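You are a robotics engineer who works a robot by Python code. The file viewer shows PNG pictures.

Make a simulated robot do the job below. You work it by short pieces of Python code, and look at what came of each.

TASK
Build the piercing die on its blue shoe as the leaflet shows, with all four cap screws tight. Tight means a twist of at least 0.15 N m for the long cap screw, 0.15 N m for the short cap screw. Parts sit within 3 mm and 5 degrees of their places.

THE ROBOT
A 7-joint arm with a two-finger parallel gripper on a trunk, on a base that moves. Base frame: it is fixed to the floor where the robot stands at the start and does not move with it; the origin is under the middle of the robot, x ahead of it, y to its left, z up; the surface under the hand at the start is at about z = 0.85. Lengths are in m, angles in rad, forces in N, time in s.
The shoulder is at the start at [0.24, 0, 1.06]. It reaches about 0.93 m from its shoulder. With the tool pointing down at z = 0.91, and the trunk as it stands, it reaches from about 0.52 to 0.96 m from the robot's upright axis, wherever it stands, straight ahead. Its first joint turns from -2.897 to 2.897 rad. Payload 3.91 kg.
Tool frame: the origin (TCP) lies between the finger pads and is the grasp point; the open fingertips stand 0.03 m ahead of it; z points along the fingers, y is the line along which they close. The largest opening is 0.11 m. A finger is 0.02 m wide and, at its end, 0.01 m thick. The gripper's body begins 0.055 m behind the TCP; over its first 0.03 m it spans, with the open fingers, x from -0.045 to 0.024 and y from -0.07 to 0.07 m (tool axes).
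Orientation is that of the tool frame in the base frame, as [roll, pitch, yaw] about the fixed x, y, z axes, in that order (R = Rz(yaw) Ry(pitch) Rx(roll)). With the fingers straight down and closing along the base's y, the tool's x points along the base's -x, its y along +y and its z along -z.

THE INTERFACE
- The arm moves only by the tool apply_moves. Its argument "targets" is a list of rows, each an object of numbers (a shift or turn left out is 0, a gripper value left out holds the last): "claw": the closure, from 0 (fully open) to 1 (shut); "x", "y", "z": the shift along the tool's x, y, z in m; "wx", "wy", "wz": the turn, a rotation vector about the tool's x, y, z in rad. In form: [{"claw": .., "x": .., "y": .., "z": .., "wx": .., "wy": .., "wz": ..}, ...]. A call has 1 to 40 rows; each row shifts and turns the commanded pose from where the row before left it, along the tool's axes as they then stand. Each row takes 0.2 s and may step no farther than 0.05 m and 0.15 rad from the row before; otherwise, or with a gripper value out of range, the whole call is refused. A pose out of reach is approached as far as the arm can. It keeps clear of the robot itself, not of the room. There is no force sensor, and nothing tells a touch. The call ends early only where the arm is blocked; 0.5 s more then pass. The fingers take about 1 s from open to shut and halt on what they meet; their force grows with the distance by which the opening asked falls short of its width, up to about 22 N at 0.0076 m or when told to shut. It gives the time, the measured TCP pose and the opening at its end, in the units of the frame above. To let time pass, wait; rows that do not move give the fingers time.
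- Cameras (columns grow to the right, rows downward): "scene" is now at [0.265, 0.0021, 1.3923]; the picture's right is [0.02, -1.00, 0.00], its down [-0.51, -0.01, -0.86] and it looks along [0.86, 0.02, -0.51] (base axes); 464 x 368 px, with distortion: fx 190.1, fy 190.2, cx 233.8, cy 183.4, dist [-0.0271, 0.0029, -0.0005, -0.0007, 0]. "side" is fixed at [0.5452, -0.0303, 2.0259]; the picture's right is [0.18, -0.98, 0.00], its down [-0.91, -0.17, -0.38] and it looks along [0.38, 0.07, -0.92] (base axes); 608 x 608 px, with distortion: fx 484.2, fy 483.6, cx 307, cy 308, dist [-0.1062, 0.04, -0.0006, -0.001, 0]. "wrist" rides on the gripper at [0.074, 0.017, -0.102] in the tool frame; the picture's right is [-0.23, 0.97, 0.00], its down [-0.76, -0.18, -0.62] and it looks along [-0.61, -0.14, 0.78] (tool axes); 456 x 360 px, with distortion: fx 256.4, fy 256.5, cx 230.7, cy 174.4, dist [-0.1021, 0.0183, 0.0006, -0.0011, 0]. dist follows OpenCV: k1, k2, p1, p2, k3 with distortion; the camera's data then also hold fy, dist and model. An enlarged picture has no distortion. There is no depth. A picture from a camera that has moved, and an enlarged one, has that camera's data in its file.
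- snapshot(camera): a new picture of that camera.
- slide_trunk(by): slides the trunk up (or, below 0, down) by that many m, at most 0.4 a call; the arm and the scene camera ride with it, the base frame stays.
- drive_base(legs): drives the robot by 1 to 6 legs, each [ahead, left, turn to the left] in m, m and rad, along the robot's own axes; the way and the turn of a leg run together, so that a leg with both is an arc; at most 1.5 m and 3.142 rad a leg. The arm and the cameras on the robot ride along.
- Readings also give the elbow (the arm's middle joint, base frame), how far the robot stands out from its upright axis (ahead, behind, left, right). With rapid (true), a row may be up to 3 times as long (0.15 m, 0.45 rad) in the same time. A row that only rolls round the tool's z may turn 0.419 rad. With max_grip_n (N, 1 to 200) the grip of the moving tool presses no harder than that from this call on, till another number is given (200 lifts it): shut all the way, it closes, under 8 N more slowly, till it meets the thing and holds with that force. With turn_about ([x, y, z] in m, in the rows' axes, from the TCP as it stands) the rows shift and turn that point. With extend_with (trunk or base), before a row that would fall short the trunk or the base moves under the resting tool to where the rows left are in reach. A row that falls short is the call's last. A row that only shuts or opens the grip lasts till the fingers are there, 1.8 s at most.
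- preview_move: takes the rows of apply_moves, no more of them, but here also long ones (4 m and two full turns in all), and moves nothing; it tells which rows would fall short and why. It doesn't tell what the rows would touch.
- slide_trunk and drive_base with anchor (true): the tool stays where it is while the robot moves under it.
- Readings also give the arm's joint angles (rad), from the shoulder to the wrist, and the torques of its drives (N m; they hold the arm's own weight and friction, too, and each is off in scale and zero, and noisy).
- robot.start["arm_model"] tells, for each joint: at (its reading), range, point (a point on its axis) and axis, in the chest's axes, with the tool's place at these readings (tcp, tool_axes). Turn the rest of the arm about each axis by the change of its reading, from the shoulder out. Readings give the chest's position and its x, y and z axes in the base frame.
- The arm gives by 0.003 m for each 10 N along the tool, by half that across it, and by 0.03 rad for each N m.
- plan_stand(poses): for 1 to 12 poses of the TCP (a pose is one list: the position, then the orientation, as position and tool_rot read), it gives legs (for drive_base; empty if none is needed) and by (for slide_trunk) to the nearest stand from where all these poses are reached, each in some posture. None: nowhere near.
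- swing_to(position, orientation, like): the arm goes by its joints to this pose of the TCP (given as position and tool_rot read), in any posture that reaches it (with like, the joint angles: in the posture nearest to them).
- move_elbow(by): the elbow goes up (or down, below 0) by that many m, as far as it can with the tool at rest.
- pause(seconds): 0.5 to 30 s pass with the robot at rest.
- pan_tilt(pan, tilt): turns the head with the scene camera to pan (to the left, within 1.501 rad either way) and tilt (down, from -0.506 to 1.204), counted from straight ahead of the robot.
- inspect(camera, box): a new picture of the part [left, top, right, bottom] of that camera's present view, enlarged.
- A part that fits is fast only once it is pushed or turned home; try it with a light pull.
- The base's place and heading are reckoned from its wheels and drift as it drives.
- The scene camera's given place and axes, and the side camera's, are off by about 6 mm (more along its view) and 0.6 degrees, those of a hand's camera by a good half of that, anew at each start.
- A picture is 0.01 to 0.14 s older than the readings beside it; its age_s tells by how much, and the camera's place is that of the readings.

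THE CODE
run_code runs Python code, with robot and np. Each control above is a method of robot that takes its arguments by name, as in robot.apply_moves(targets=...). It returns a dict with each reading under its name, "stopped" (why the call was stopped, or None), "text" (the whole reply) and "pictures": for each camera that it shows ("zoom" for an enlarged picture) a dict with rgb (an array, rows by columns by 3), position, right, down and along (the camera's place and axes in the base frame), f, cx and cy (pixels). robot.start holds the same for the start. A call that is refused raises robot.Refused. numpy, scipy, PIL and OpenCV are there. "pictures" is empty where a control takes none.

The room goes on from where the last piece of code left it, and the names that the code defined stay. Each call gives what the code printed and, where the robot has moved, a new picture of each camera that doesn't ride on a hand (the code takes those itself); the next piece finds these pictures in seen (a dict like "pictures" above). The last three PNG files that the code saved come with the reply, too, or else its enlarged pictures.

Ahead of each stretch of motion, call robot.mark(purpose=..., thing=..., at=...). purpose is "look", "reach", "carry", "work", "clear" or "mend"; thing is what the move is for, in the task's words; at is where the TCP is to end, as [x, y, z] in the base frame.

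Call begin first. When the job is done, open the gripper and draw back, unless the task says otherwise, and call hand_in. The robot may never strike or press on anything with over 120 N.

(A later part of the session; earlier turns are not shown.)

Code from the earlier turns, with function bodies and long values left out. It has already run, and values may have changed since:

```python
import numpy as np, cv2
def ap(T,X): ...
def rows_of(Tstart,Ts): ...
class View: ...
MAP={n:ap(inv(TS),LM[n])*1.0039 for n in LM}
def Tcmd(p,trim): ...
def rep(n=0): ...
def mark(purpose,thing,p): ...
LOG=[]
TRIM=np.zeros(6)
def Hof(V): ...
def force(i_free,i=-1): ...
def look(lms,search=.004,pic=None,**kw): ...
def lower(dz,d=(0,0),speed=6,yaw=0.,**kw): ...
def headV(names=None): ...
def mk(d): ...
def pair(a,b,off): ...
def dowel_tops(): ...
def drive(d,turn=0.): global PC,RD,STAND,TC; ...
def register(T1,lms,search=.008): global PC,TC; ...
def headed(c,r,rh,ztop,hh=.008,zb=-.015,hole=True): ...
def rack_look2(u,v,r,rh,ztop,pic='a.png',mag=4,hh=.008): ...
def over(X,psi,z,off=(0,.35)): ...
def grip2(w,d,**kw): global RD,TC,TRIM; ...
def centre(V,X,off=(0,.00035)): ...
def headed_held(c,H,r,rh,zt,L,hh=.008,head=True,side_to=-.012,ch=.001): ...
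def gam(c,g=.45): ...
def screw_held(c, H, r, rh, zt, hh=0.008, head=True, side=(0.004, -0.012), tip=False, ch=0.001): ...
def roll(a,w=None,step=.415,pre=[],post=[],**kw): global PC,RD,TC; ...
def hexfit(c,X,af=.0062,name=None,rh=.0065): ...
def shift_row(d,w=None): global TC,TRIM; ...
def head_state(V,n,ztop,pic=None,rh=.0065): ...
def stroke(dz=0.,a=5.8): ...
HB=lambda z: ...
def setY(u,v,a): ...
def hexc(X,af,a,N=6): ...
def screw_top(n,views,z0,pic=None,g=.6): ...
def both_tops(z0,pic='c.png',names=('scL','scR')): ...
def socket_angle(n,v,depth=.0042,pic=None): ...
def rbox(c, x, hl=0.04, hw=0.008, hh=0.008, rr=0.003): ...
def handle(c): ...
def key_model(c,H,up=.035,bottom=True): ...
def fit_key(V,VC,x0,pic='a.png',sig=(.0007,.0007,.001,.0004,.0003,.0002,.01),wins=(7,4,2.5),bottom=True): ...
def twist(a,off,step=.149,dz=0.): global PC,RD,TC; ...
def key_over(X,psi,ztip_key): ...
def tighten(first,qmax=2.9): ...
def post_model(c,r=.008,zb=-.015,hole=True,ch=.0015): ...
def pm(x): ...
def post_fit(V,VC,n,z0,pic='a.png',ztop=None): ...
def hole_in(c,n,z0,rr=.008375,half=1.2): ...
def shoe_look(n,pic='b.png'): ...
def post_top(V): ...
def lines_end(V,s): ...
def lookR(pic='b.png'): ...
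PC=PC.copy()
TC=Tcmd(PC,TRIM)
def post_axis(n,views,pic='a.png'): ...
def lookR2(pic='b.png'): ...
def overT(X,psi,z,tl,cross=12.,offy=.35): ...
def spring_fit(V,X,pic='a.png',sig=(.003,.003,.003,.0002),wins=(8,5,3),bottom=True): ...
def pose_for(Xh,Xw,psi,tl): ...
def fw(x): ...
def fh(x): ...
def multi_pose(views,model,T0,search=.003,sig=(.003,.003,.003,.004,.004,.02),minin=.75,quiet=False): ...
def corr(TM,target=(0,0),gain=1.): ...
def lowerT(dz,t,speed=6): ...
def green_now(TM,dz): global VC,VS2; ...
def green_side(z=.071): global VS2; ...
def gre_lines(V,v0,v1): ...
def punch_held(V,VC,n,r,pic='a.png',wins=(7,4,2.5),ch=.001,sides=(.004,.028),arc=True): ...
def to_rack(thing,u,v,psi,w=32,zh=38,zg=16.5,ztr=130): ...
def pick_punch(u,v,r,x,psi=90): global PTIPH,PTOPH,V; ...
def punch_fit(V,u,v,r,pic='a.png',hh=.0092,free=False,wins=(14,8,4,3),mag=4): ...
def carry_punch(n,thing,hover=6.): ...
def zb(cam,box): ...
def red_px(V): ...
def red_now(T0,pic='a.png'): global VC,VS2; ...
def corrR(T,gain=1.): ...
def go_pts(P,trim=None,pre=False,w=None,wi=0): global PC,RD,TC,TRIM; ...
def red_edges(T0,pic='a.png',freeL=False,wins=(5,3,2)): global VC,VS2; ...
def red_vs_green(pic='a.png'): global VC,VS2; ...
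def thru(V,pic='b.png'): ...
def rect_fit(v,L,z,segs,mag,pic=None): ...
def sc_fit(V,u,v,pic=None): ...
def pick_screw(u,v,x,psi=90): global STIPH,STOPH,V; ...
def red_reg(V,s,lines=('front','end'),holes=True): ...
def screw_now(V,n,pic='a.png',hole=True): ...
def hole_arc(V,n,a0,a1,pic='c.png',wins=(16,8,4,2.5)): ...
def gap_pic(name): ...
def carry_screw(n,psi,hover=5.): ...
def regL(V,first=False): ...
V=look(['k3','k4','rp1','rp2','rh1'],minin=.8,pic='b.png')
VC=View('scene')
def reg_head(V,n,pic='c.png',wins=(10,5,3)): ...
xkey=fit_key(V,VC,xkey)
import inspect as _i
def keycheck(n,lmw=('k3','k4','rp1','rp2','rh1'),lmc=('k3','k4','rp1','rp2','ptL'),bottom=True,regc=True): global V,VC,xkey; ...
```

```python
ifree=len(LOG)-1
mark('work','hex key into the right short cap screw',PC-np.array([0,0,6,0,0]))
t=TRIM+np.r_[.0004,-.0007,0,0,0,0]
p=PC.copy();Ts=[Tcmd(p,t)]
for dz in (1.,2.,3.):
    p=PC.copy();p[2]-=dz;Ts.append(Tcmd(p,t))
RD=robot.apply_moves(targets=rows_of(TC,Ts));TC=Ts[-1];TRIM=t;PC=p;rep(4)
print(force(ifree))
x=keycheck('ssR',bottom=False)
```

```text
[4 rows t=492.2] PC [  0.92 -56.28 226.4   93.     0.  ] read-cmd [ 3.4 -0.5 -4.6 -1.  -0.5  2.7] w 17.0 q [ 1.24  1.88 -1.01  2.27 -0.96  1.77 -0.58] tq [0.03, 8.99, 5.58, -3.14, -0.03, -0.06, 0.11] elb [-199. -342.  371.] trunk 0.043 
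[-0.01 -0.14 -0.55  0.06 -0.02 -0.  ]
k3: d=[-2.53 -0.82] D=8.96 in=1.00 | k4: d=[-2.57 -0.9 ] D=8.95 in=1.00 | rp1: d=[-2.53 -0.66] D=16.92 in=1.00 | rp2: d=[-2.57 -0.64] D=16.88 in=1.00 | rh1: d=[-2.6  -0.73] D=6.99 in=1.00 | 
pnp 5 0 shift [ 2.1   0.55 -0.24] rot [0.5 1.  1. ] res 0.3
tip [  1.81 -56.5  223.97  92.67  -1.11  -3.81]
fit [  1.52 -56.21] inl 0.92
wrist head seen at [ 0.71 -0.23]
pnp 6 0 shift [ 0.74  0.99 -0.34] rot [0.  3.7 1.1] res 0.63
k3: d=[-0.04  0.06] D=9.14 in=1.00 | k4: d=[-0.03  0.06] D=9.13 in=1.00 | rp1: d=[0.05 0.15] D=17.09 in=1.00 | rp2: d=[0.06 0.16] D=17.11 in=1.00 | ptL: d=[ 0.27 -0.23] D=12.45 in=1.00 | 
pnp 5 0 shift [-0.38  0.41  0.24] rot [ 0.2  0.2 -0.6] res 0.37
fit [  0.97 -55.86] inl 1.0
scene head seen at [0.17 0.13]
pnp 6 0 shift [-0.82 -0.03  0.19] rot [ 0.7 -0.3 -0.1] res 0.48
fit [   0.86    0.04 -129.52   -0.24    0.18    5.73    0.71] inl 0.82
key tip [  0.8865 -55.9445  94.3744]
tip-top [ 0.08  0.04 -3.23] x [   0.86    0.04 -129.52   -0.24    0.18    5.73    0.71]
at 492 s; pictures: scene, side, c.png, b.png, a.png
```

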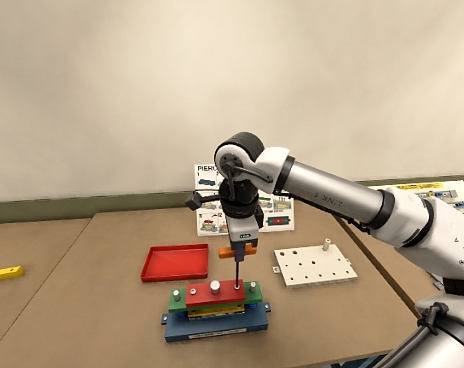

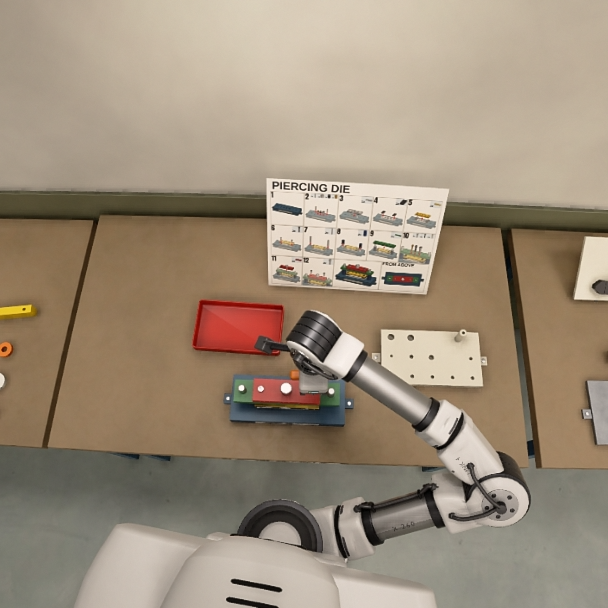

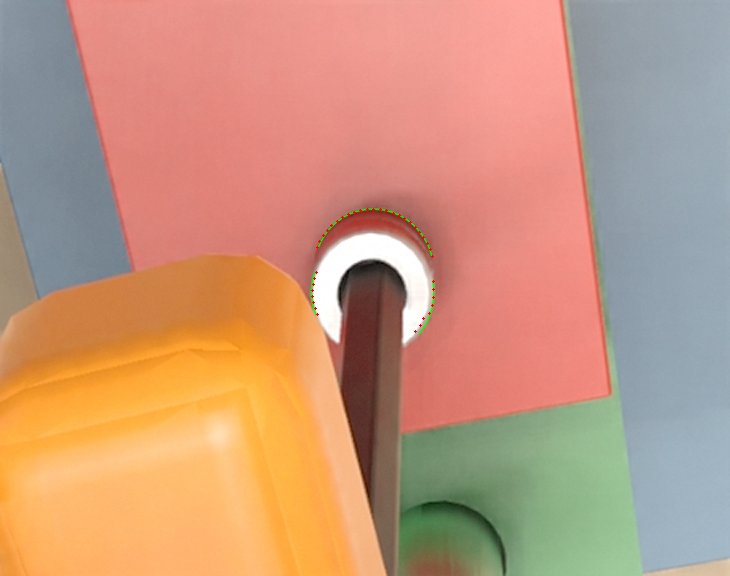

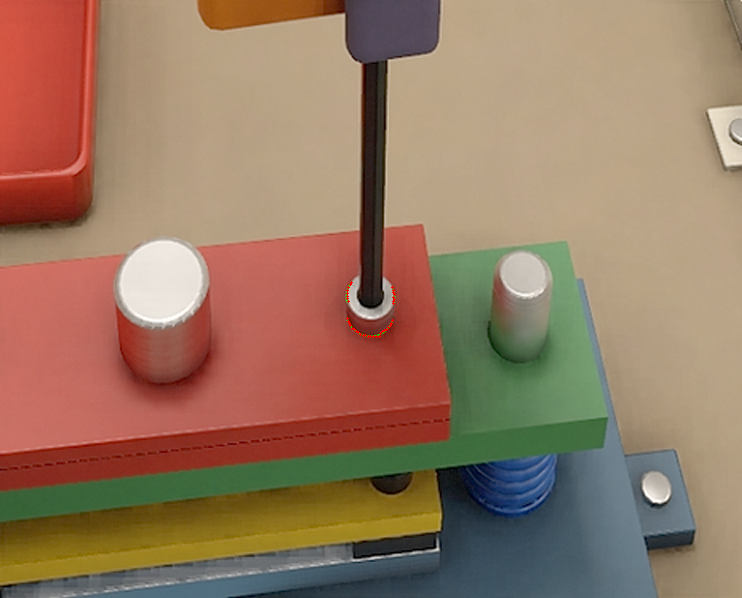

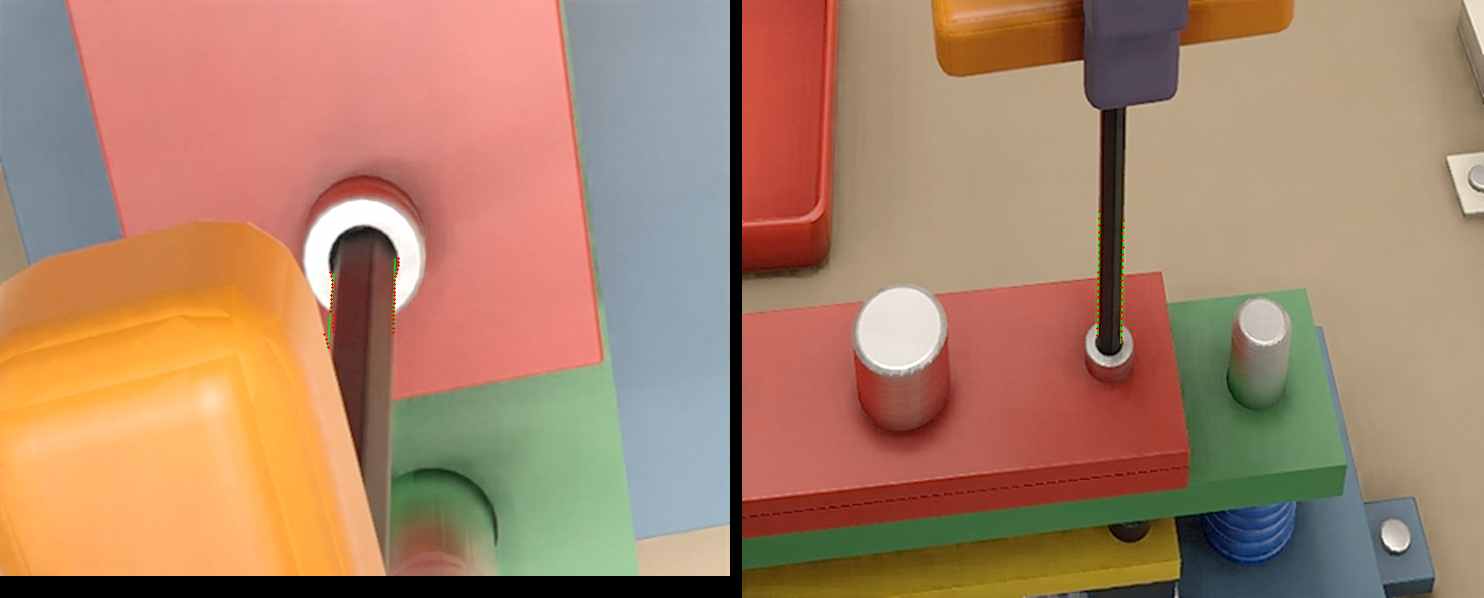

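```python
xkey=x.copy();xkey[2]=-.1297;KOFF=(.0006,0.)
mark('work','right short cap screw',PC-np.array([0,0,2.5,0,0]))
lower(2.3)
print(force(ifree))
tq=tighten(1.5)
print(tq,force(ifree))
```

```text
[1 rows t=492.7] PC [  0.92 -56.28 224.1   93.     0.  ] read-cmd [ 2.6  0.9 -4.7 -3.  -0.6  2.7] w 17.0 q [ 1.24  1.88 -1.01  2.27 -0.97  1.77 -0.58] tq [0.07, 8.74, 5.55, -3.16, 0.11, 0.01, 0.07] elb [-200. -343.  371.] trunk 0.043 
[ 0.39  0.09 -0.82  0.01 -0.06 -0.04]
psi 7.1 q7 0.862 tq7 0.06 w 17.0 err [ 1.6  0.9 -4.  -3.7  0.6  1.7] 
psi -1.4 q7 1.004 tq7 0.06 w 17.0 err [ 1.5  0.9 -3.9 -2.6  1.1  4.7] 
psi -9.9 q7 1.168 tq7 0.07 w 17.0 err [ 1.9  0.6 -3.8 -3.2  2.6 -0.3] 
psi -18.4 q7 1.286 tq7 0.11 w 17.0 err [ 1.8  0.8 -3.8  2.1  1.4  3.7] 
psi -26.9 q7 1.452 tq7 0.11 w 17.0 err [ 1.5  0.8 -3.7  1.   0.6  5.7] 
psi -35.3 q7 1.602 tq7 0.13 w 17.0 err [ 1.7  0.6 -3.7  1.1  0.5  1.7] 
psi -43.8 q7 1.742 tq7 0.15 w 17.0 err [ 1.8  0.6 -3.6 -0.5  1.8  3.7] 
psi -52.3 q7 1.911 tq7 0.15 w 17.0 err [ 1.7  0.8 -3.5  1.9  0.7 -0.3] 
psi -60.8 q7 2.033 tq7 0.38 w 17.0 err [ 1.8  0.4 -5.1  1.7 -3.1  2.7] 
psi -65.9 q7 2.128 tq7 0.52 w 17.0 err [ 2.1  0.3 -5.1 -2.5 -1.8  3.7] 
0.44 [-0.24  0.39 -2.16 -0.05 -0.01  0.4 ]
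at 501 s; pictures: scene, side
```

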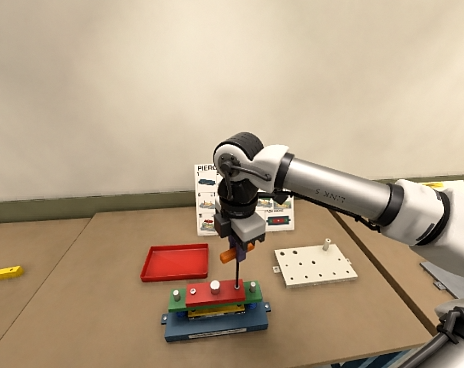

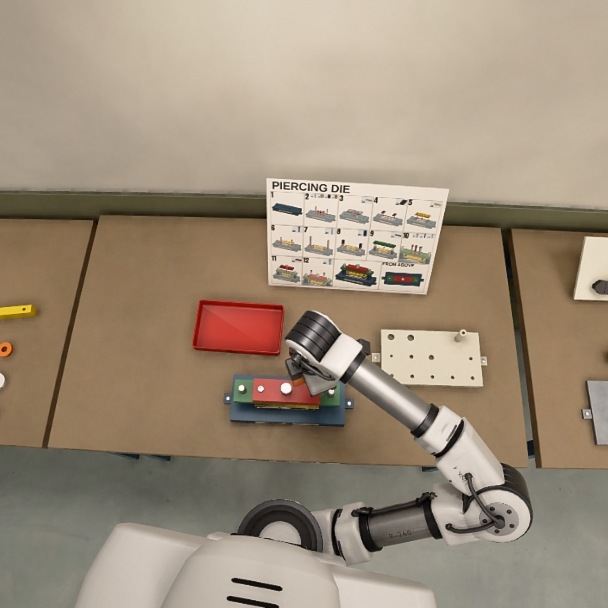

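```python
VC=View('scene');VC.see(['k3','k4','rp1','rp2','ptL'],.002,minin=.85);VC.pnp()
V=View('wrist')
c1=gam(VC.zoom(MAP['ssR']-[0,-.02,0],6),.7);c2=gam(V.zoom(MAP['ssR'],4),.7)
print(type(c1),[a for a in dir(c1) if not a.startswith('_')])
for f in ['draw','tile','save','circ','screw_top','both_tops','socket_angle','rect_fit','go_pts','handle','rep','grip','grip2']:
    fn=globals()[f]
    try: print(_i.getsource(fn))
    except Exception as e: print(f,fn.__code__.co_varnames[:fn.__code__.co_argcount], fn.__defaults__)
```

```text
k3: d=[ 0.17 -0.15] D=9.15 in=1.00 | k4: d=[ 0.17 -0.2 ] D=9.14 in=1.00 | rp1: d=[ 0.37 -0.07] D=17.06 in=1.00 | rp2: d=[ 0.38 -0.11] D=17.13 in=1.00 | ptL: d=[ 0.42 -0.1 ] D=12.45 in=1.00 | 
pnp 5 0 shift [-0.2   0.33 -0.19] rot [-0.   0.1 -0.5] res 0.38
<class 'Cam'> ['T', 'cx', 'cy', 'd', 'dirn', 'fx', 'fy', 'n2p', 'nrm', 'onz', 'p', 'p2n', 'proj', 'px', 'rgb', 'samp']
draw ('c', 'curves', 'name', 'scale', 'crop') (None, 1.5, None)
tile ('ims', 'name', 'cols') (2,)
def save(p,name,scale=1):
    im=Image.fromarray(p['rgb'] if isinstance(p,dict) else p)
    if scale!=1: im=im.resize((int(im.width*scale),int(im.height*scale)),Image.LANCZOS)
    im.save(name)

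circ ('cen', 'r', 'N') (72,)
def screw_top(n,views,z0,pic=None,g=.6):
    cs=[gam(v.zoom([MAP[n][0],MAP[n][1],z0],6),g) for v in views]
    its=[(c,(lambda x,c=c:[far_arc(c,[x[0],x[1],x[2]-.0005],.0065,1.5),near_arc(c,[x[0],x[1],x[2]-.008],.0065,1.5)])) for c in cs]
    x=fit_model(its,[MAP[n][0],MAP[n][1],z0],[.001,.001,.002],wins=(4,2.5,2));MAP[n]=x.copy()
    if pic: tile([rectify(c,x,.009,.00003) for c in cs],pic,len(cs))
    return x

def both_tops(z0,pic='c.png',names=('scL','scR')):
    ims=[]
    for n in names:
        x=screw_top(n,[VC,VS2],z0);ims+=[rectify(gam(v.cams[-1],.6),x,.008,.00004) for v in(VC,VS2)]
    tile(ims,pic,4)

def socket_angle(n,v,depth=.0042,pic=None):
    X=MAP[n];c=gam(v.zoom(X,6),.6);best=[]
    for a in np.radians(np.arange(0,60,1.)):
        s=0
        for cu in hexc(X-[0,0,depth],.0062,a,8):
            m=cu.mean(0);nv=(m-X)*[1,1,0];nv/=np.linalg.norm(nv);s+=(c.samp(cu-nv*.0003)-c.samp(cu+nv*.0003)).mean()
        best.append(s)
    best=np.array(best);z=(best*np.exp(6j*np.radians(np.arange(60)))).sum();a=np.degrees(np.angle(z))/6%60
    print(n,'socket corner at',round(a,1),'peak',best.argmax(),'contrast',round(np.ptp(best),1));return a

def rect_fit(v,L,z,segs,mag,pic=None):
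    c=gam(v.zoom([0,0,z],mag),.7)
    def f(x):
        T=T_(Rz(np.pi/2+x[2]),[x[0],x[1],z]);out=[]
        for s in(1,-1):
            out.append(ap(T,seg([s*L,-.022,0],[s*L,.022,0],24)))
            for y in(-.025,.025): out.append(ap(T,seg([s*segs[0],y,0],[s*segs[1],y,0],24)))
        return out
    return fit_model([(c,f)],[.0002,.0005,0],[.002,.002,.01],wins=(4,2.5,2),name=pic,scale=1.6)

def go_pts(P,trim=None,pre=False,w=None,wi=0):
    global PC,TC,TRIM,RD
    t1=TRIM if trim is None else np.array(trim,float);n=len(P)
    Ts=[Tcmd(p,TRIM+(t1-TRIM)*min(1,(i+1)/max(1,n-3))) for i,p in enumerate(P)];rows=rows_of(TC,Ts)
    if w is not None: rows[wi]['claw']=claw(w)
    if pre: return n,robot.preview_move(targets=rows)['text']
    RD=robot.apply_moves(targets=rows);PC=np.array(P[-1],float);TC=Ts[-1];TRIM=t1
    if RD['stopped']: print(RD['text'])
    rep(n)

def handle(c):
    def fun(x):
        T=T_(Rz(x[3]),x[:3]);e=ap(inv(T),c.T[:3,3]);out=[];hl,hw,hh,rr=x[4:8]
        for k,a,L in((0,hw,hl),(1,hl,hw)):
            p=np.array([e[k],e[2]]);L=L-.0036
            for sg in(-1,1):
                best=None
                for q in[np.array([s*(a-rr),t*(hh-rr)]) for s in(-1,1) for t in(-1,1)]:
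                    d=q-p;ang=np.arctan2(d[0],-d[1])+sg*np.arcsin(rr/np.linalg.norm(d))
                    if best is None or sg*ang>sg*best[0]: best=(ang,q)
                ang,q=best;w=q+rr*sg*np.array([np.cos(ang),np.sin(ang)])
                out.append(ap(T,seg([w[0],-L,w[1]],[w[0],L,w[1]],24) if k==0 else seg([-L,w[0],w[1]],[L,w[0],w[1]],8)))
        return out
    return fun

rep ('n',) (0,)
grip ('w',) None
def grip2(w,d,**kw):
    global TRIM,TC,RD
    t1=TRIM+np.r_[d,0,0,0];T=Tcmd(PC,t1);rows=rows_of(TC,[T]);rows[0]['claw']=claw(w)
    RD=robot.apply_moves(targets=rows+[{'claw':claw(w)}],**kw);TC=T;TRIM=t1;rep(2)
at 501 s; pictures: 1909_zoom.png, 1911_zoom.png, 1912_zoom.png
```

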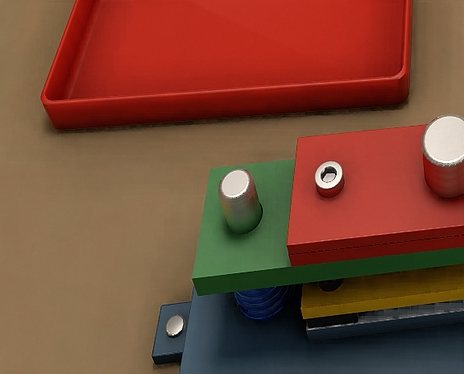

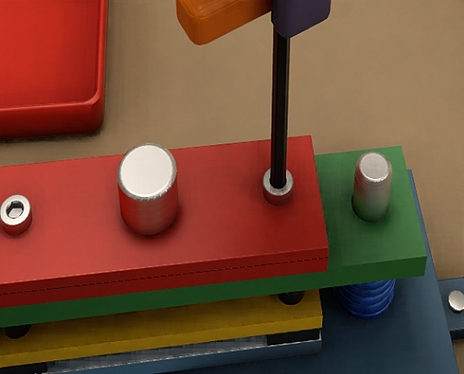

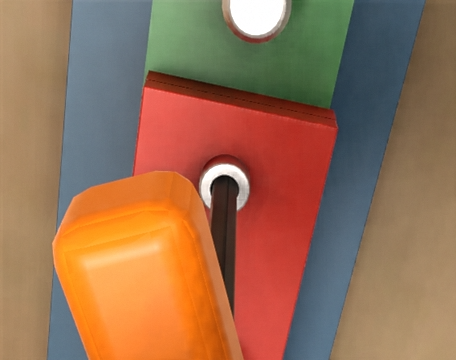

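```python
VS2=View('side')
old=MAP['ssL'].copy()
both_tops(.0976,names=('ssL',));print(old*1000,MAP['ssL']*1000)
aL=socket_angle('ssL',VS2);socket_angle('ssL',VC)
rect_fit(VS2,.074,.0892,(.02,.071),6);rect_fit(VS2,.118,.0712,(.08,.116),4.5,pic='b.png')
print(PC,RD['joint angles'])
```

```text
fit [ 0.75 56.19 97.23] inl 0.93
[ 0.5819 56.0846 97.5969] [ 0.7521 56.1931 97.2348]
ssL socket corner at 23.0 peak 25 contrast 81.9
ssL socket corner at 36.9 peak 33 contrast 60.1
fit [ 0.64 -0.51 -2.56] inl 0.78
fit [0.98 0.15 2.23] inl 0.94
[  0.6418 -55.1347 223.8    -65.9385   0.    ] [1.299, 1.972, -1.035, 2.272, -0.922, 1.679, 2.128]
at 501 s; pictures: c.png, b.png
```

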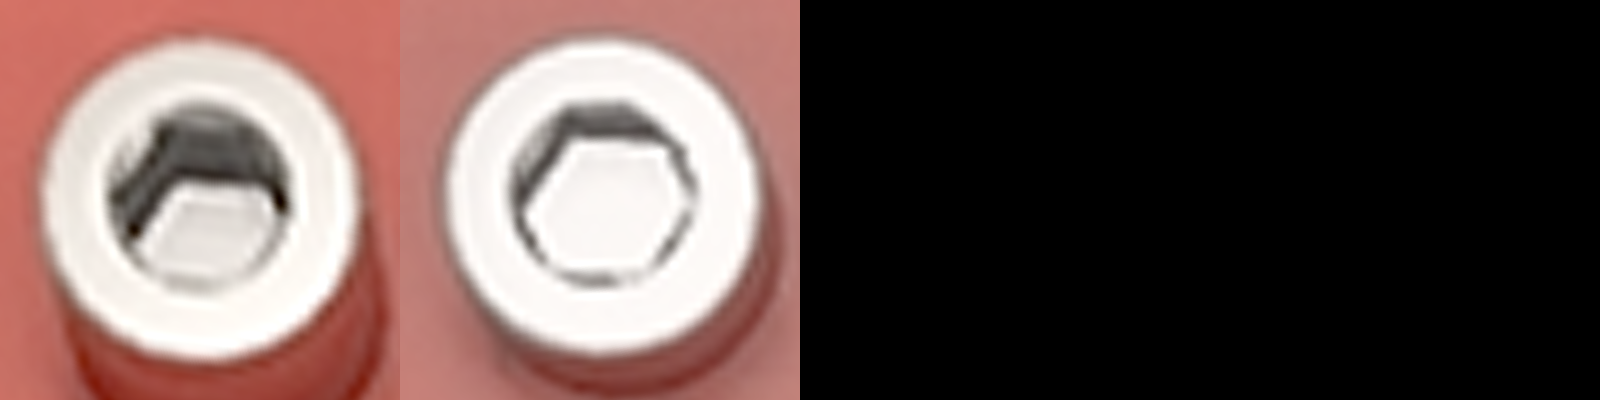

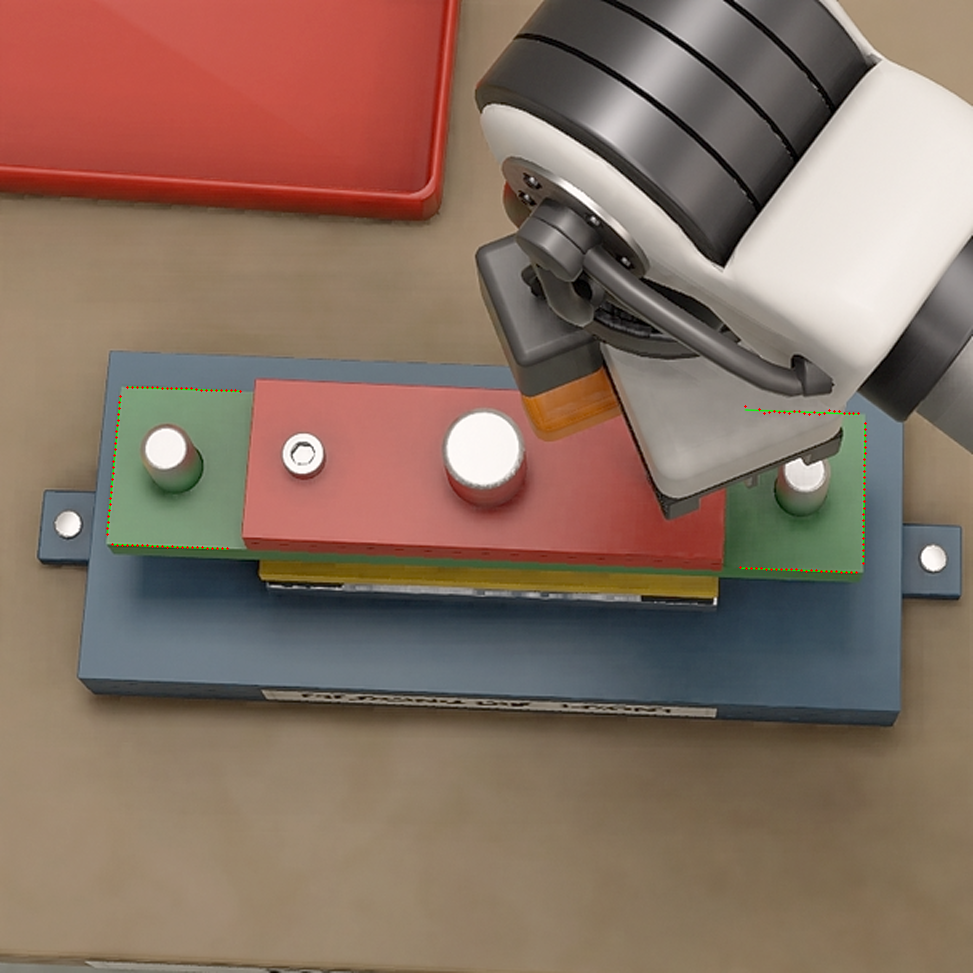

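```python
end=np.array(key_over(MAP['ssL'],114,102.5));end[2]+=1.3;print(end)
mark('carry','hex key to the left short cap screw',end)
p0=PC.copy();p0[3]+=4
P=[p0.copy()]
for dz in (4,11): 
    p=p0.copy();p[2]+=dz;P.append(p)
a=P[-1].copy();N=22
ss=lambda t:np.clip(t,0,1)**2*(3-2*np.clip(t,0,1))
for i in range(N):
    t=(i+1)/N;s=ss(t);p=a+(end-a)*s;p[3]=a[3]+(end[3]-a[3])*t
    zb=a[2]+(end[2]+7-a[2])*t;p[2]=zb+(267-zb)*np.sin(np.pi*t)**.8 if t<1 else zb
    P.append(p)
for dz in (3,0):
    p=end.copy();p[2]+=dz;P.append(p)
P=np.array(P);print(np.round(P,1))
print(go_pts(P,pre=True))
```

```text
[  1.1437  55.4224 233.5    114.       0.    ]
[[  0.6 -55.1 223.8 -61.9   0. ]
 [  0.6 -55.1 227.8 -61.9   0. ]
 [  0.6 -55.1 234.8 -61.9   0. ]
 [  0.6 -54.5 241.8 -53.9   0. ]
 [  0.7 -52.6 246.8 -45.9   0. ]
 [  0.7 -49.5 251.1 -37.9   0. ]
 [  0.7 -45.5 254.9 -29.9   0. ]
 [  0.7 -40.6 258.1 -22.    0. ]
 [  0.7 -35.  260.8 -14.    0. ]
 [  0.8 -28.7 263.1  -6.    0. ]
 [  0.8 -21.9 264.8   2.    0. ]
 [  0.8 -14.8 266.   10.    0. ]
 [  0.9  -7.4 266.8  18.    0. ]
 [  0.9   0.1 267.   26.    0. ]
 [  0.9   7.7 266.8  34.    0. ]
 [  1.   15.1 266.1  42.    0. ]
 [  1.   22.2 264.9  50.    0. ]
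 [  1.   29.  263.3  58.    0. ]
 [  1.1  35.2 261.4  66.    0. ]
 [  1.1  40.9 259.   74.    0. ]
 [  1.1  45.8 256.3  82.    0. ]
 [  1.1  49.8 253.2  90.    0. ]
 [  1.1  52.8 249.8  98.    0. ]
 [  1.1  54.8 245.9 106.    0. ]
 [  1.1  55.4 240.5 114.    0. ]
 [  1.1  55.4 236.5 114.    0. ]
 [  1.1  55.4 233.5 114.    0. ]]
(27, 'every row is in reach')
at 501 s; pictures: scene, side
```

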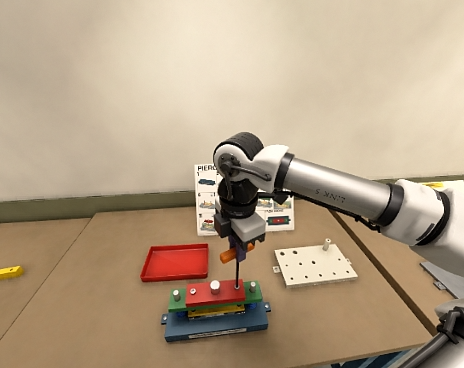

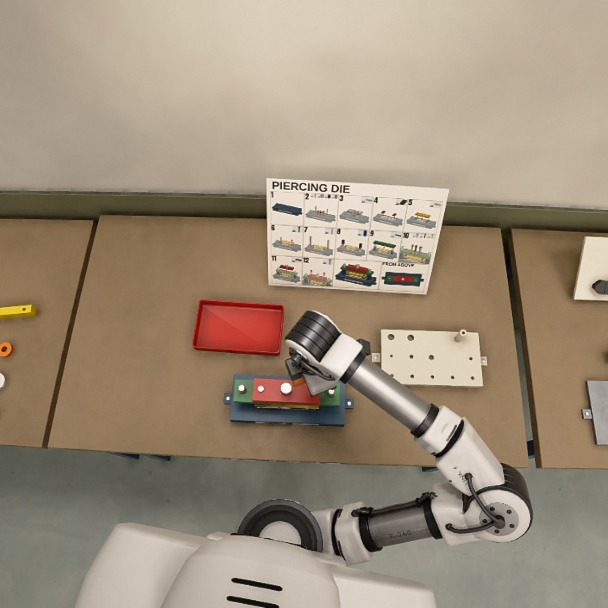

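```python
tq=twist(-np.radians(4),KOFF)
if abs(tq)<.13:
    P[1:3,:2]=PC[:2]
    go_pts(P[1:])
    x=keycheck('ssL',lmw=('k3','k4','rp1','rp2','rh1'),regc=False)
```

```text
psi -61.9 q7 2.077 tq7 0.04 w 17.0 err [ 2.5 -0.1 -2.8 -1.2  0.1 -5.1] 
[26 rows t=507.1] PC [  1.14  55.42 233.5  114.     0.  ] read-cmd [ 2.3 -0.5 -2.9 -4.7  0.8  4.2] w 17.0 q [ 0.84  1.87 -0.99  2.23 -0.97  1.81 -0.57] tq [0.16, 9.02, 5.84, -2.95, 0.02, -0.07, 0.15] elb [ -80. -284.  363.] trunk 0.043 
k3 FAIL (np.float64(0.28), np.float64(41.3)) | k4: d=[-0.2  0.4] D=8.60 in=1.00 | rp1 FAIL (np.float64(0.6), np.float64(16.4)) | rp2 FAIL (np.float64(0.48), np.float64(17.1)) | rh1 FAIL (np.float64(0.59), np.float64(7.2)) | 
pnp 1 0 shift [ 0.11 -0.12  0.16] rot [-0.1  0.1 -0. ] res 0.01
tip [  2.33  54.94 232.72 113.89  -1.63  -4.95]
fit [ 1.21 56.  ] inl 0.82
wrist head seen at [ 0.46 -0.2 ]
pnp 2 0 shift [-0.48  0.16  0.4 ] rot [-0.2  0.8 -0.7] res 0.09
k3: d=[0.01 0.08] D=9.15 in=1.00 | k4: d=[0.   0.08] D=9.13 in=1.00 | rp1: d=[0.11 0.13] D=17.04 in=1.00 | rp2: d=[0.1  0.15] D=17.12 in=1.00 | ptL: d=[ 0.41 -0.29] D=12.65 in=1.00 | 
pnp 5 0 shift [-0.51  0.47  0.34] rot [ 0.1  0.1 -0.8] res 0.39
fit [   0.2     0.06 -130.28    0.23   -0.35    5.31    1.02] inl 0.93
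key tip [  1.5171  54.7188 102.7014]
tip-top [ 0.77 -1.47  5.47] x [   0.2     0.06 -130.28    0.23   -0.35    5.31    1.02]
at 507 s; pictures: scene, side, c.png, a.png
```

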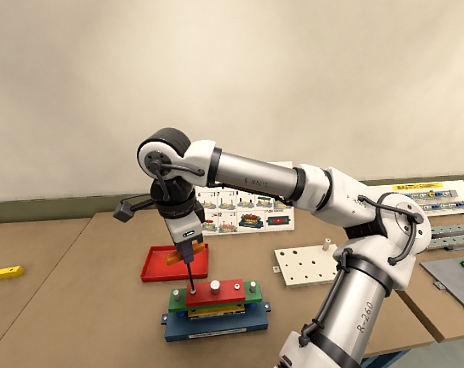

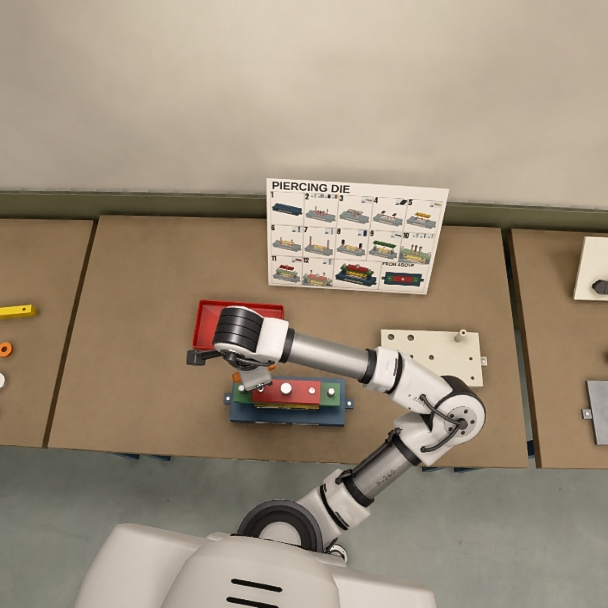

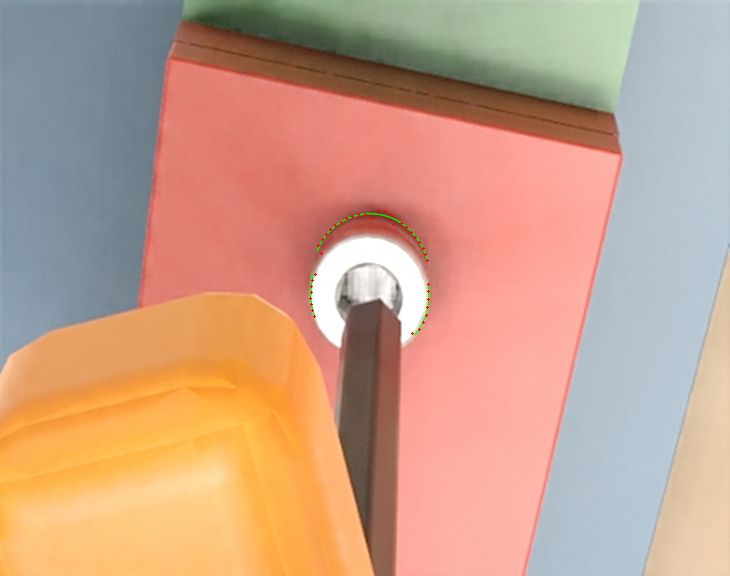

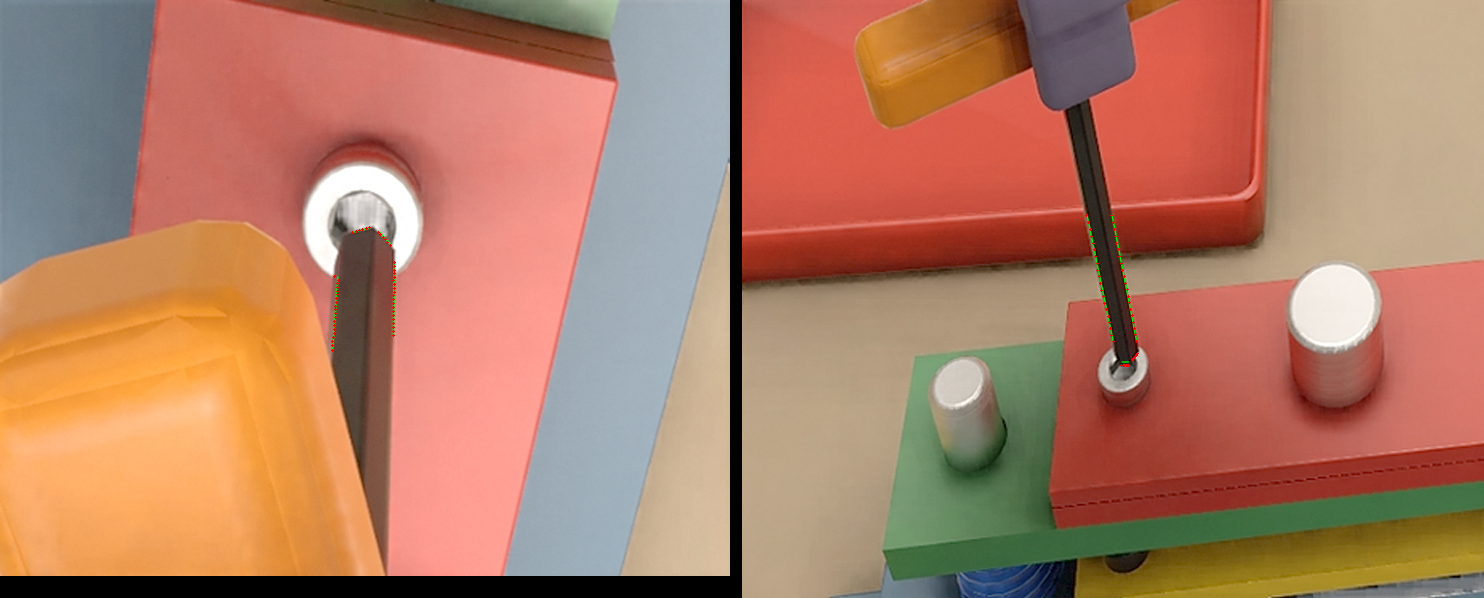

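```python
xkey=x.copy()
x=keycheck('ssL',lmw=('k4','ptL'),regc=True)
```

```text
k4: d=[-0.35  0.33] D=8.61 in=1.00 | ptL FAIL (np.float64(0.8), np.float64(12.8)) | 
pnp 1 0 shift [ 0.23 -0.08  0.14] rot [-0.1  0.1 -0. ] res 0.01
tip [  2.46  54.97 232.71 113.9   -1.59  -4.94]
fit [ 1.35 56.07] inl 0.82
wrist head seen at [ 0.6  -0.13]
pnp 2 0 shift [-0.54  0.1   0.36] rot [-0.2  1.2 -0.9] res 0.12
k3: d=[0.01 0.08] D=9.15 in=1.00 | k4: d=[0.   0.08] D=9.13 in=1.00 | rp1: d=[0.11 0.13] D=17.04 in=1.00 | rp2: d=[0.1  0.15] D=17.12 in=1.00 | ptL: d=[ 0.41 -0.29] D=12.66 in=1.00 | 
pnp 5 0 shift [-0.52  0.47  0.34] rot [ 0.1  0.1 -0.8] res 0.39
fit [ 0.54 56.23] inl 0.92
scene head seen at [-0.22  0.03]
pnp 6 0 shift [-0.32  0.34  0.49] rot [-0.2  0.1 -0.5] res 0.57
fit [   0.21    0.05 -130.19    0.23   -0.35    5.32    1.22] inl 0.93
key tip [  1.5181  54.694  102.7438]
tip-top [ 0.77 -1.5   5.51] x [   0.21    0.05 -130.19    0.23   -0.35    5.32    1.22]
at 507 s; pictures: c.png, b.png, a.png
```

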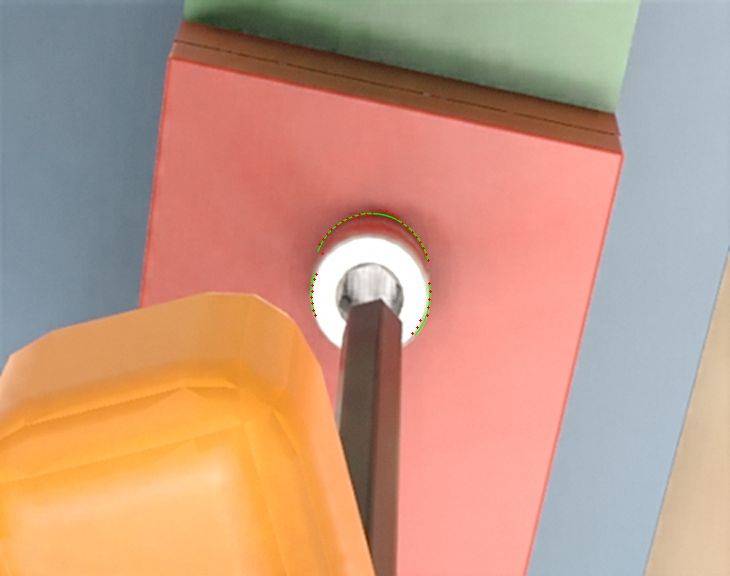

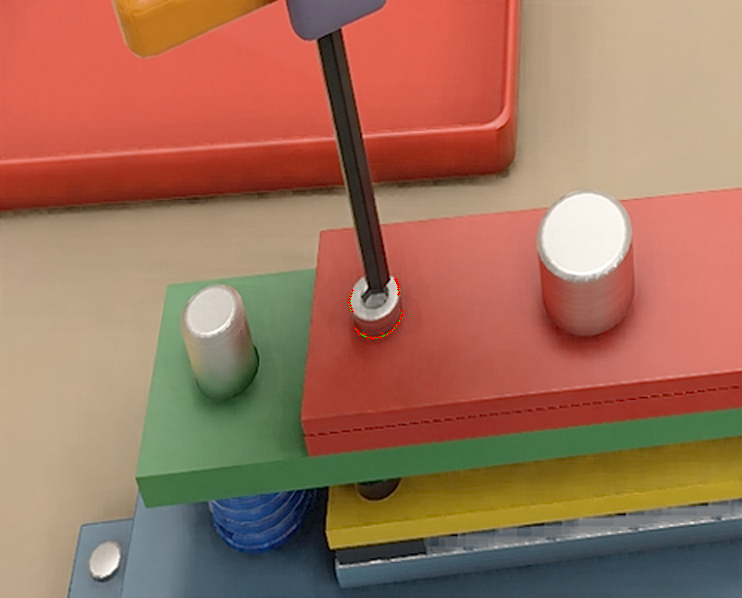

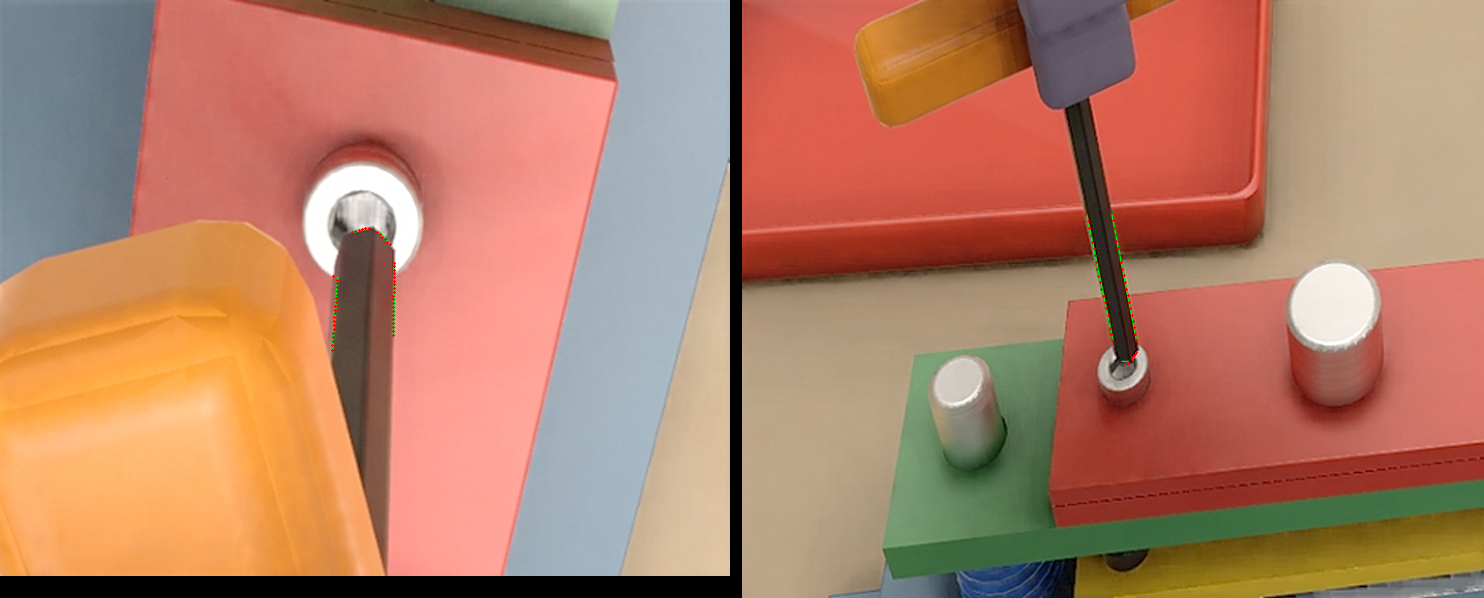

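```python
lower(4.,d=(-.0008,.0014))
x=keycheck('ssL',lmw=('k4',),regc=True)
```

```text
[1 rows t=507.7] PC [  1.14  55.42 229.5  114.     0.  ] read-cmd [ 1.9 -0.5 -4.4 -4.3 -0.2  2.2] w 17.0 q [ 0.84  1.86 -1.    2.24 -0.97  1.8  -0.56] tq [-0.26, 8.87, 5.62, -3.25, 0.02, -0.06, 0.01] elb [ -77. -280.  361.] trunk 0.043 
k4: d=[-1.12 -1.32] D=8.62 in=1.00 | 
pnp 1 0 shift [ 0.93  0.52 -0.41] rot [ 0.3  0.6 -0.1] res 0.04
tip [  0.6   55.91 229.03 113.91  -2.46  -5.98]
fit [ 0.79 55.74] inl 0.75
wrist head seen at [ 0.04 -0.46]
pnp 2 0 shift [ 0.88  1.14 -0.05] rot [ 0.1  0.5 -0. ] res 0.03
k3: d=[-0.05  0.11] D=9.16 in=1.00 | k4: d=[-0.03  0.08] D=9.15 in=1.00 | rp1: d=[0.04 0.15] D=17.09 in=1.00 | rp2: d=[0.06 0.2 ] D=17.11 in=1.00 | ptL: d=[ 0.35 -0.25] D=12.63 in=1.00 | 
pnp 5 0 shift [-0.47  0.44  0.29] rot [ 0.2  0.1 -0.7] res 0.4
fit [ 0.39 56.39] inl 0.92
scene head seen at [-0.36  0.2 ]
pnp 6 0 shift [-0.13 -0.04  0.48] rot [-0.3 -0.2 -0.1] res 0.92
fit [   0.15    0.09 -130.22   -0.34   -0.33    5.33    1.37] inl 0.94
key tip [ 0.0793 55.8017 99.1848]
tip-top [-0.67 -0.39  1.95] x [   0.15    0.09 -130.22   -0.34   -0.33    5.33    1.37]
at 508 s; pictures: scene, side, c.png, b.png, a.png
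```

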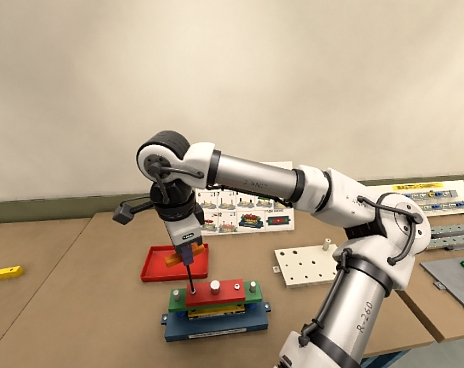

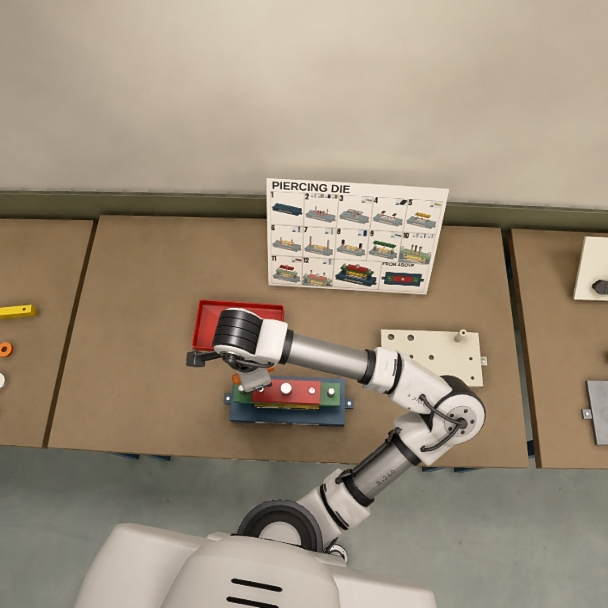

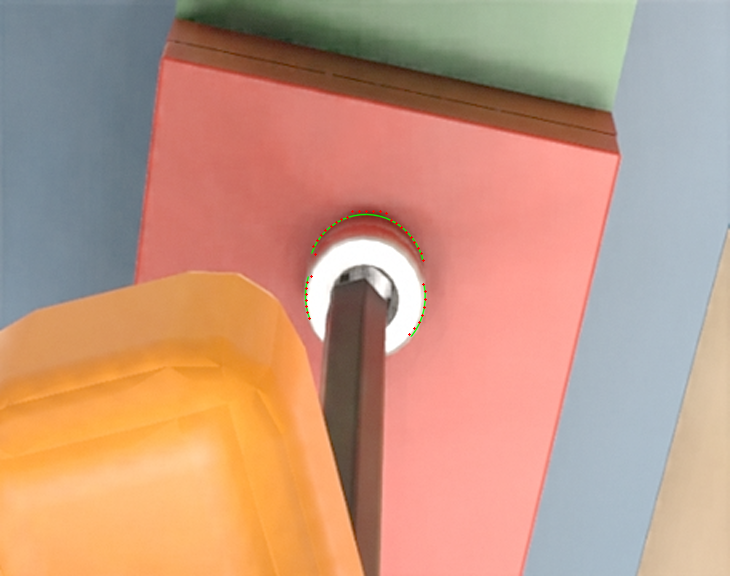

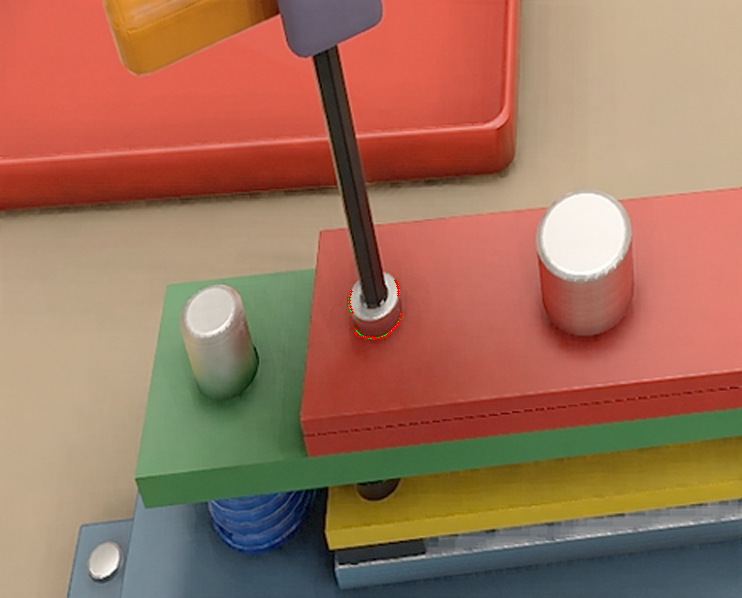

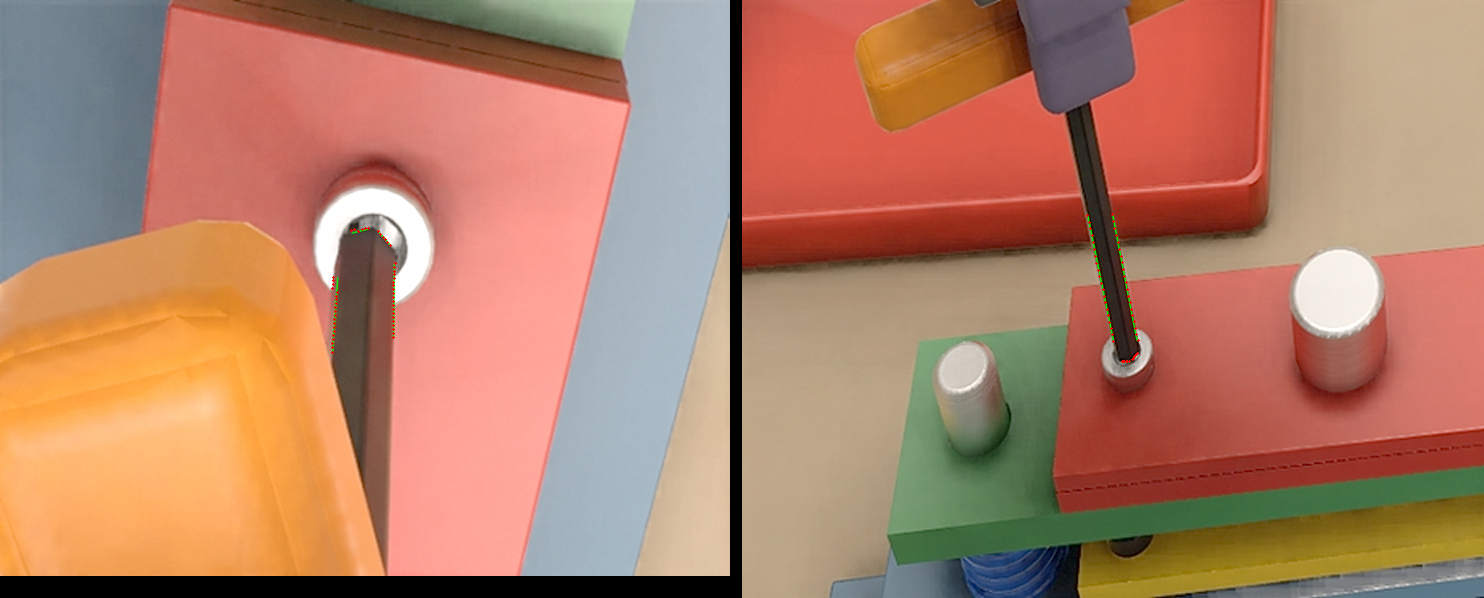

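```python
ifree=len(LOG)-1;xkey=x.copy()
mark('work','hex key into the left short cap screw',PC-np.array([0,0,6,0,0]))
t=TRIM+np.r_[.0005,.0002,0,0,0,0]
Ts=[]
for dz in (.8,2.,3.3,4.8):
    p=PC.copy();p[2]-=dz;Ts.append(Tcmd(p,t))
RD=robot.apply_moves(targets=rows_of(TC,Ts));TC=Ts[-1];TRIM=t;PC=p;rep(4)
print(force(ifree))
x=keycheck('ssL',lmw=('k4',),bottom=False)
```

```text
[4 rows t=508.7] PC [  1.14  55.42 224.7  114.     0.  ] read-cmd [ 2.4  1.  -3.5 -6.1 -1.   3.2] w 17.0 q [ 0.83  1.86 -1.01  2.25 -0.98  1.8  -0.56] tq [-0.18, 8.83, 5.71, -3.11, 0.28, -0.23, 0.11] elb [ -81. -279.  363.] trunk 0.043 
[ 1.06 -0.64 -0.12 -0.04 -0.01  0.1 ]
k4: d=[-0.56 -0.31] D=8.54 in=1.00 | 
pnp 1 0 shift [ 0.44  0.14 -0.08] rot [ 0.1  0.3 -0.1] res 0.02
tip [  1.28  56.01 223.6  113.91  -0.49  -7.47]
fit [ 1.01 55.27] inl 0.8
wrist head seen at [ 0.26 -0.93]
pnp 2 0 shift [0.11 1.41 0.7 ] rot [-0.3  0.4 -0.2] res 0.06
k3: d=[-0.04  0.05] D=9.11 in=1.00 | k4: d=[-0.01  0.05] D=9.14 in=1.00 | rp1: d=[0.08 0.1 ] D=17.09 in=1.00 | rp2: d=[0.06 0.11] D=17.08 in=1.00 | ptL: d=[ 0.35 -0.3 ] D=12.65 in=1.00 | 
pnp 5 0 shift [-0.46  0.45  0.33] rot [ 0.1  0.1 -0.7] res 0.37
fit [ 0.61 56.36] inl 0.92
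scene head seen at [-0.15  0.17]
pnp 6 0 shift [-0.32  0.09  0.4 ] rot [-0.1 -0.2 -0.4] res 0.58
fit [   0.19    0.1  -130.22   -0.3    -0.33    5.36    1.76] inl 0.78
key tip [ 0.7562 56.3443 94.1915]
tip-top [ 0.    0.15 -3.04] x [   0.19    0.1  -130.22   -0.3    -0.33    5.36    1.76]
at 509 s; pictures: scene, side, c.png, b.png, a.png
```

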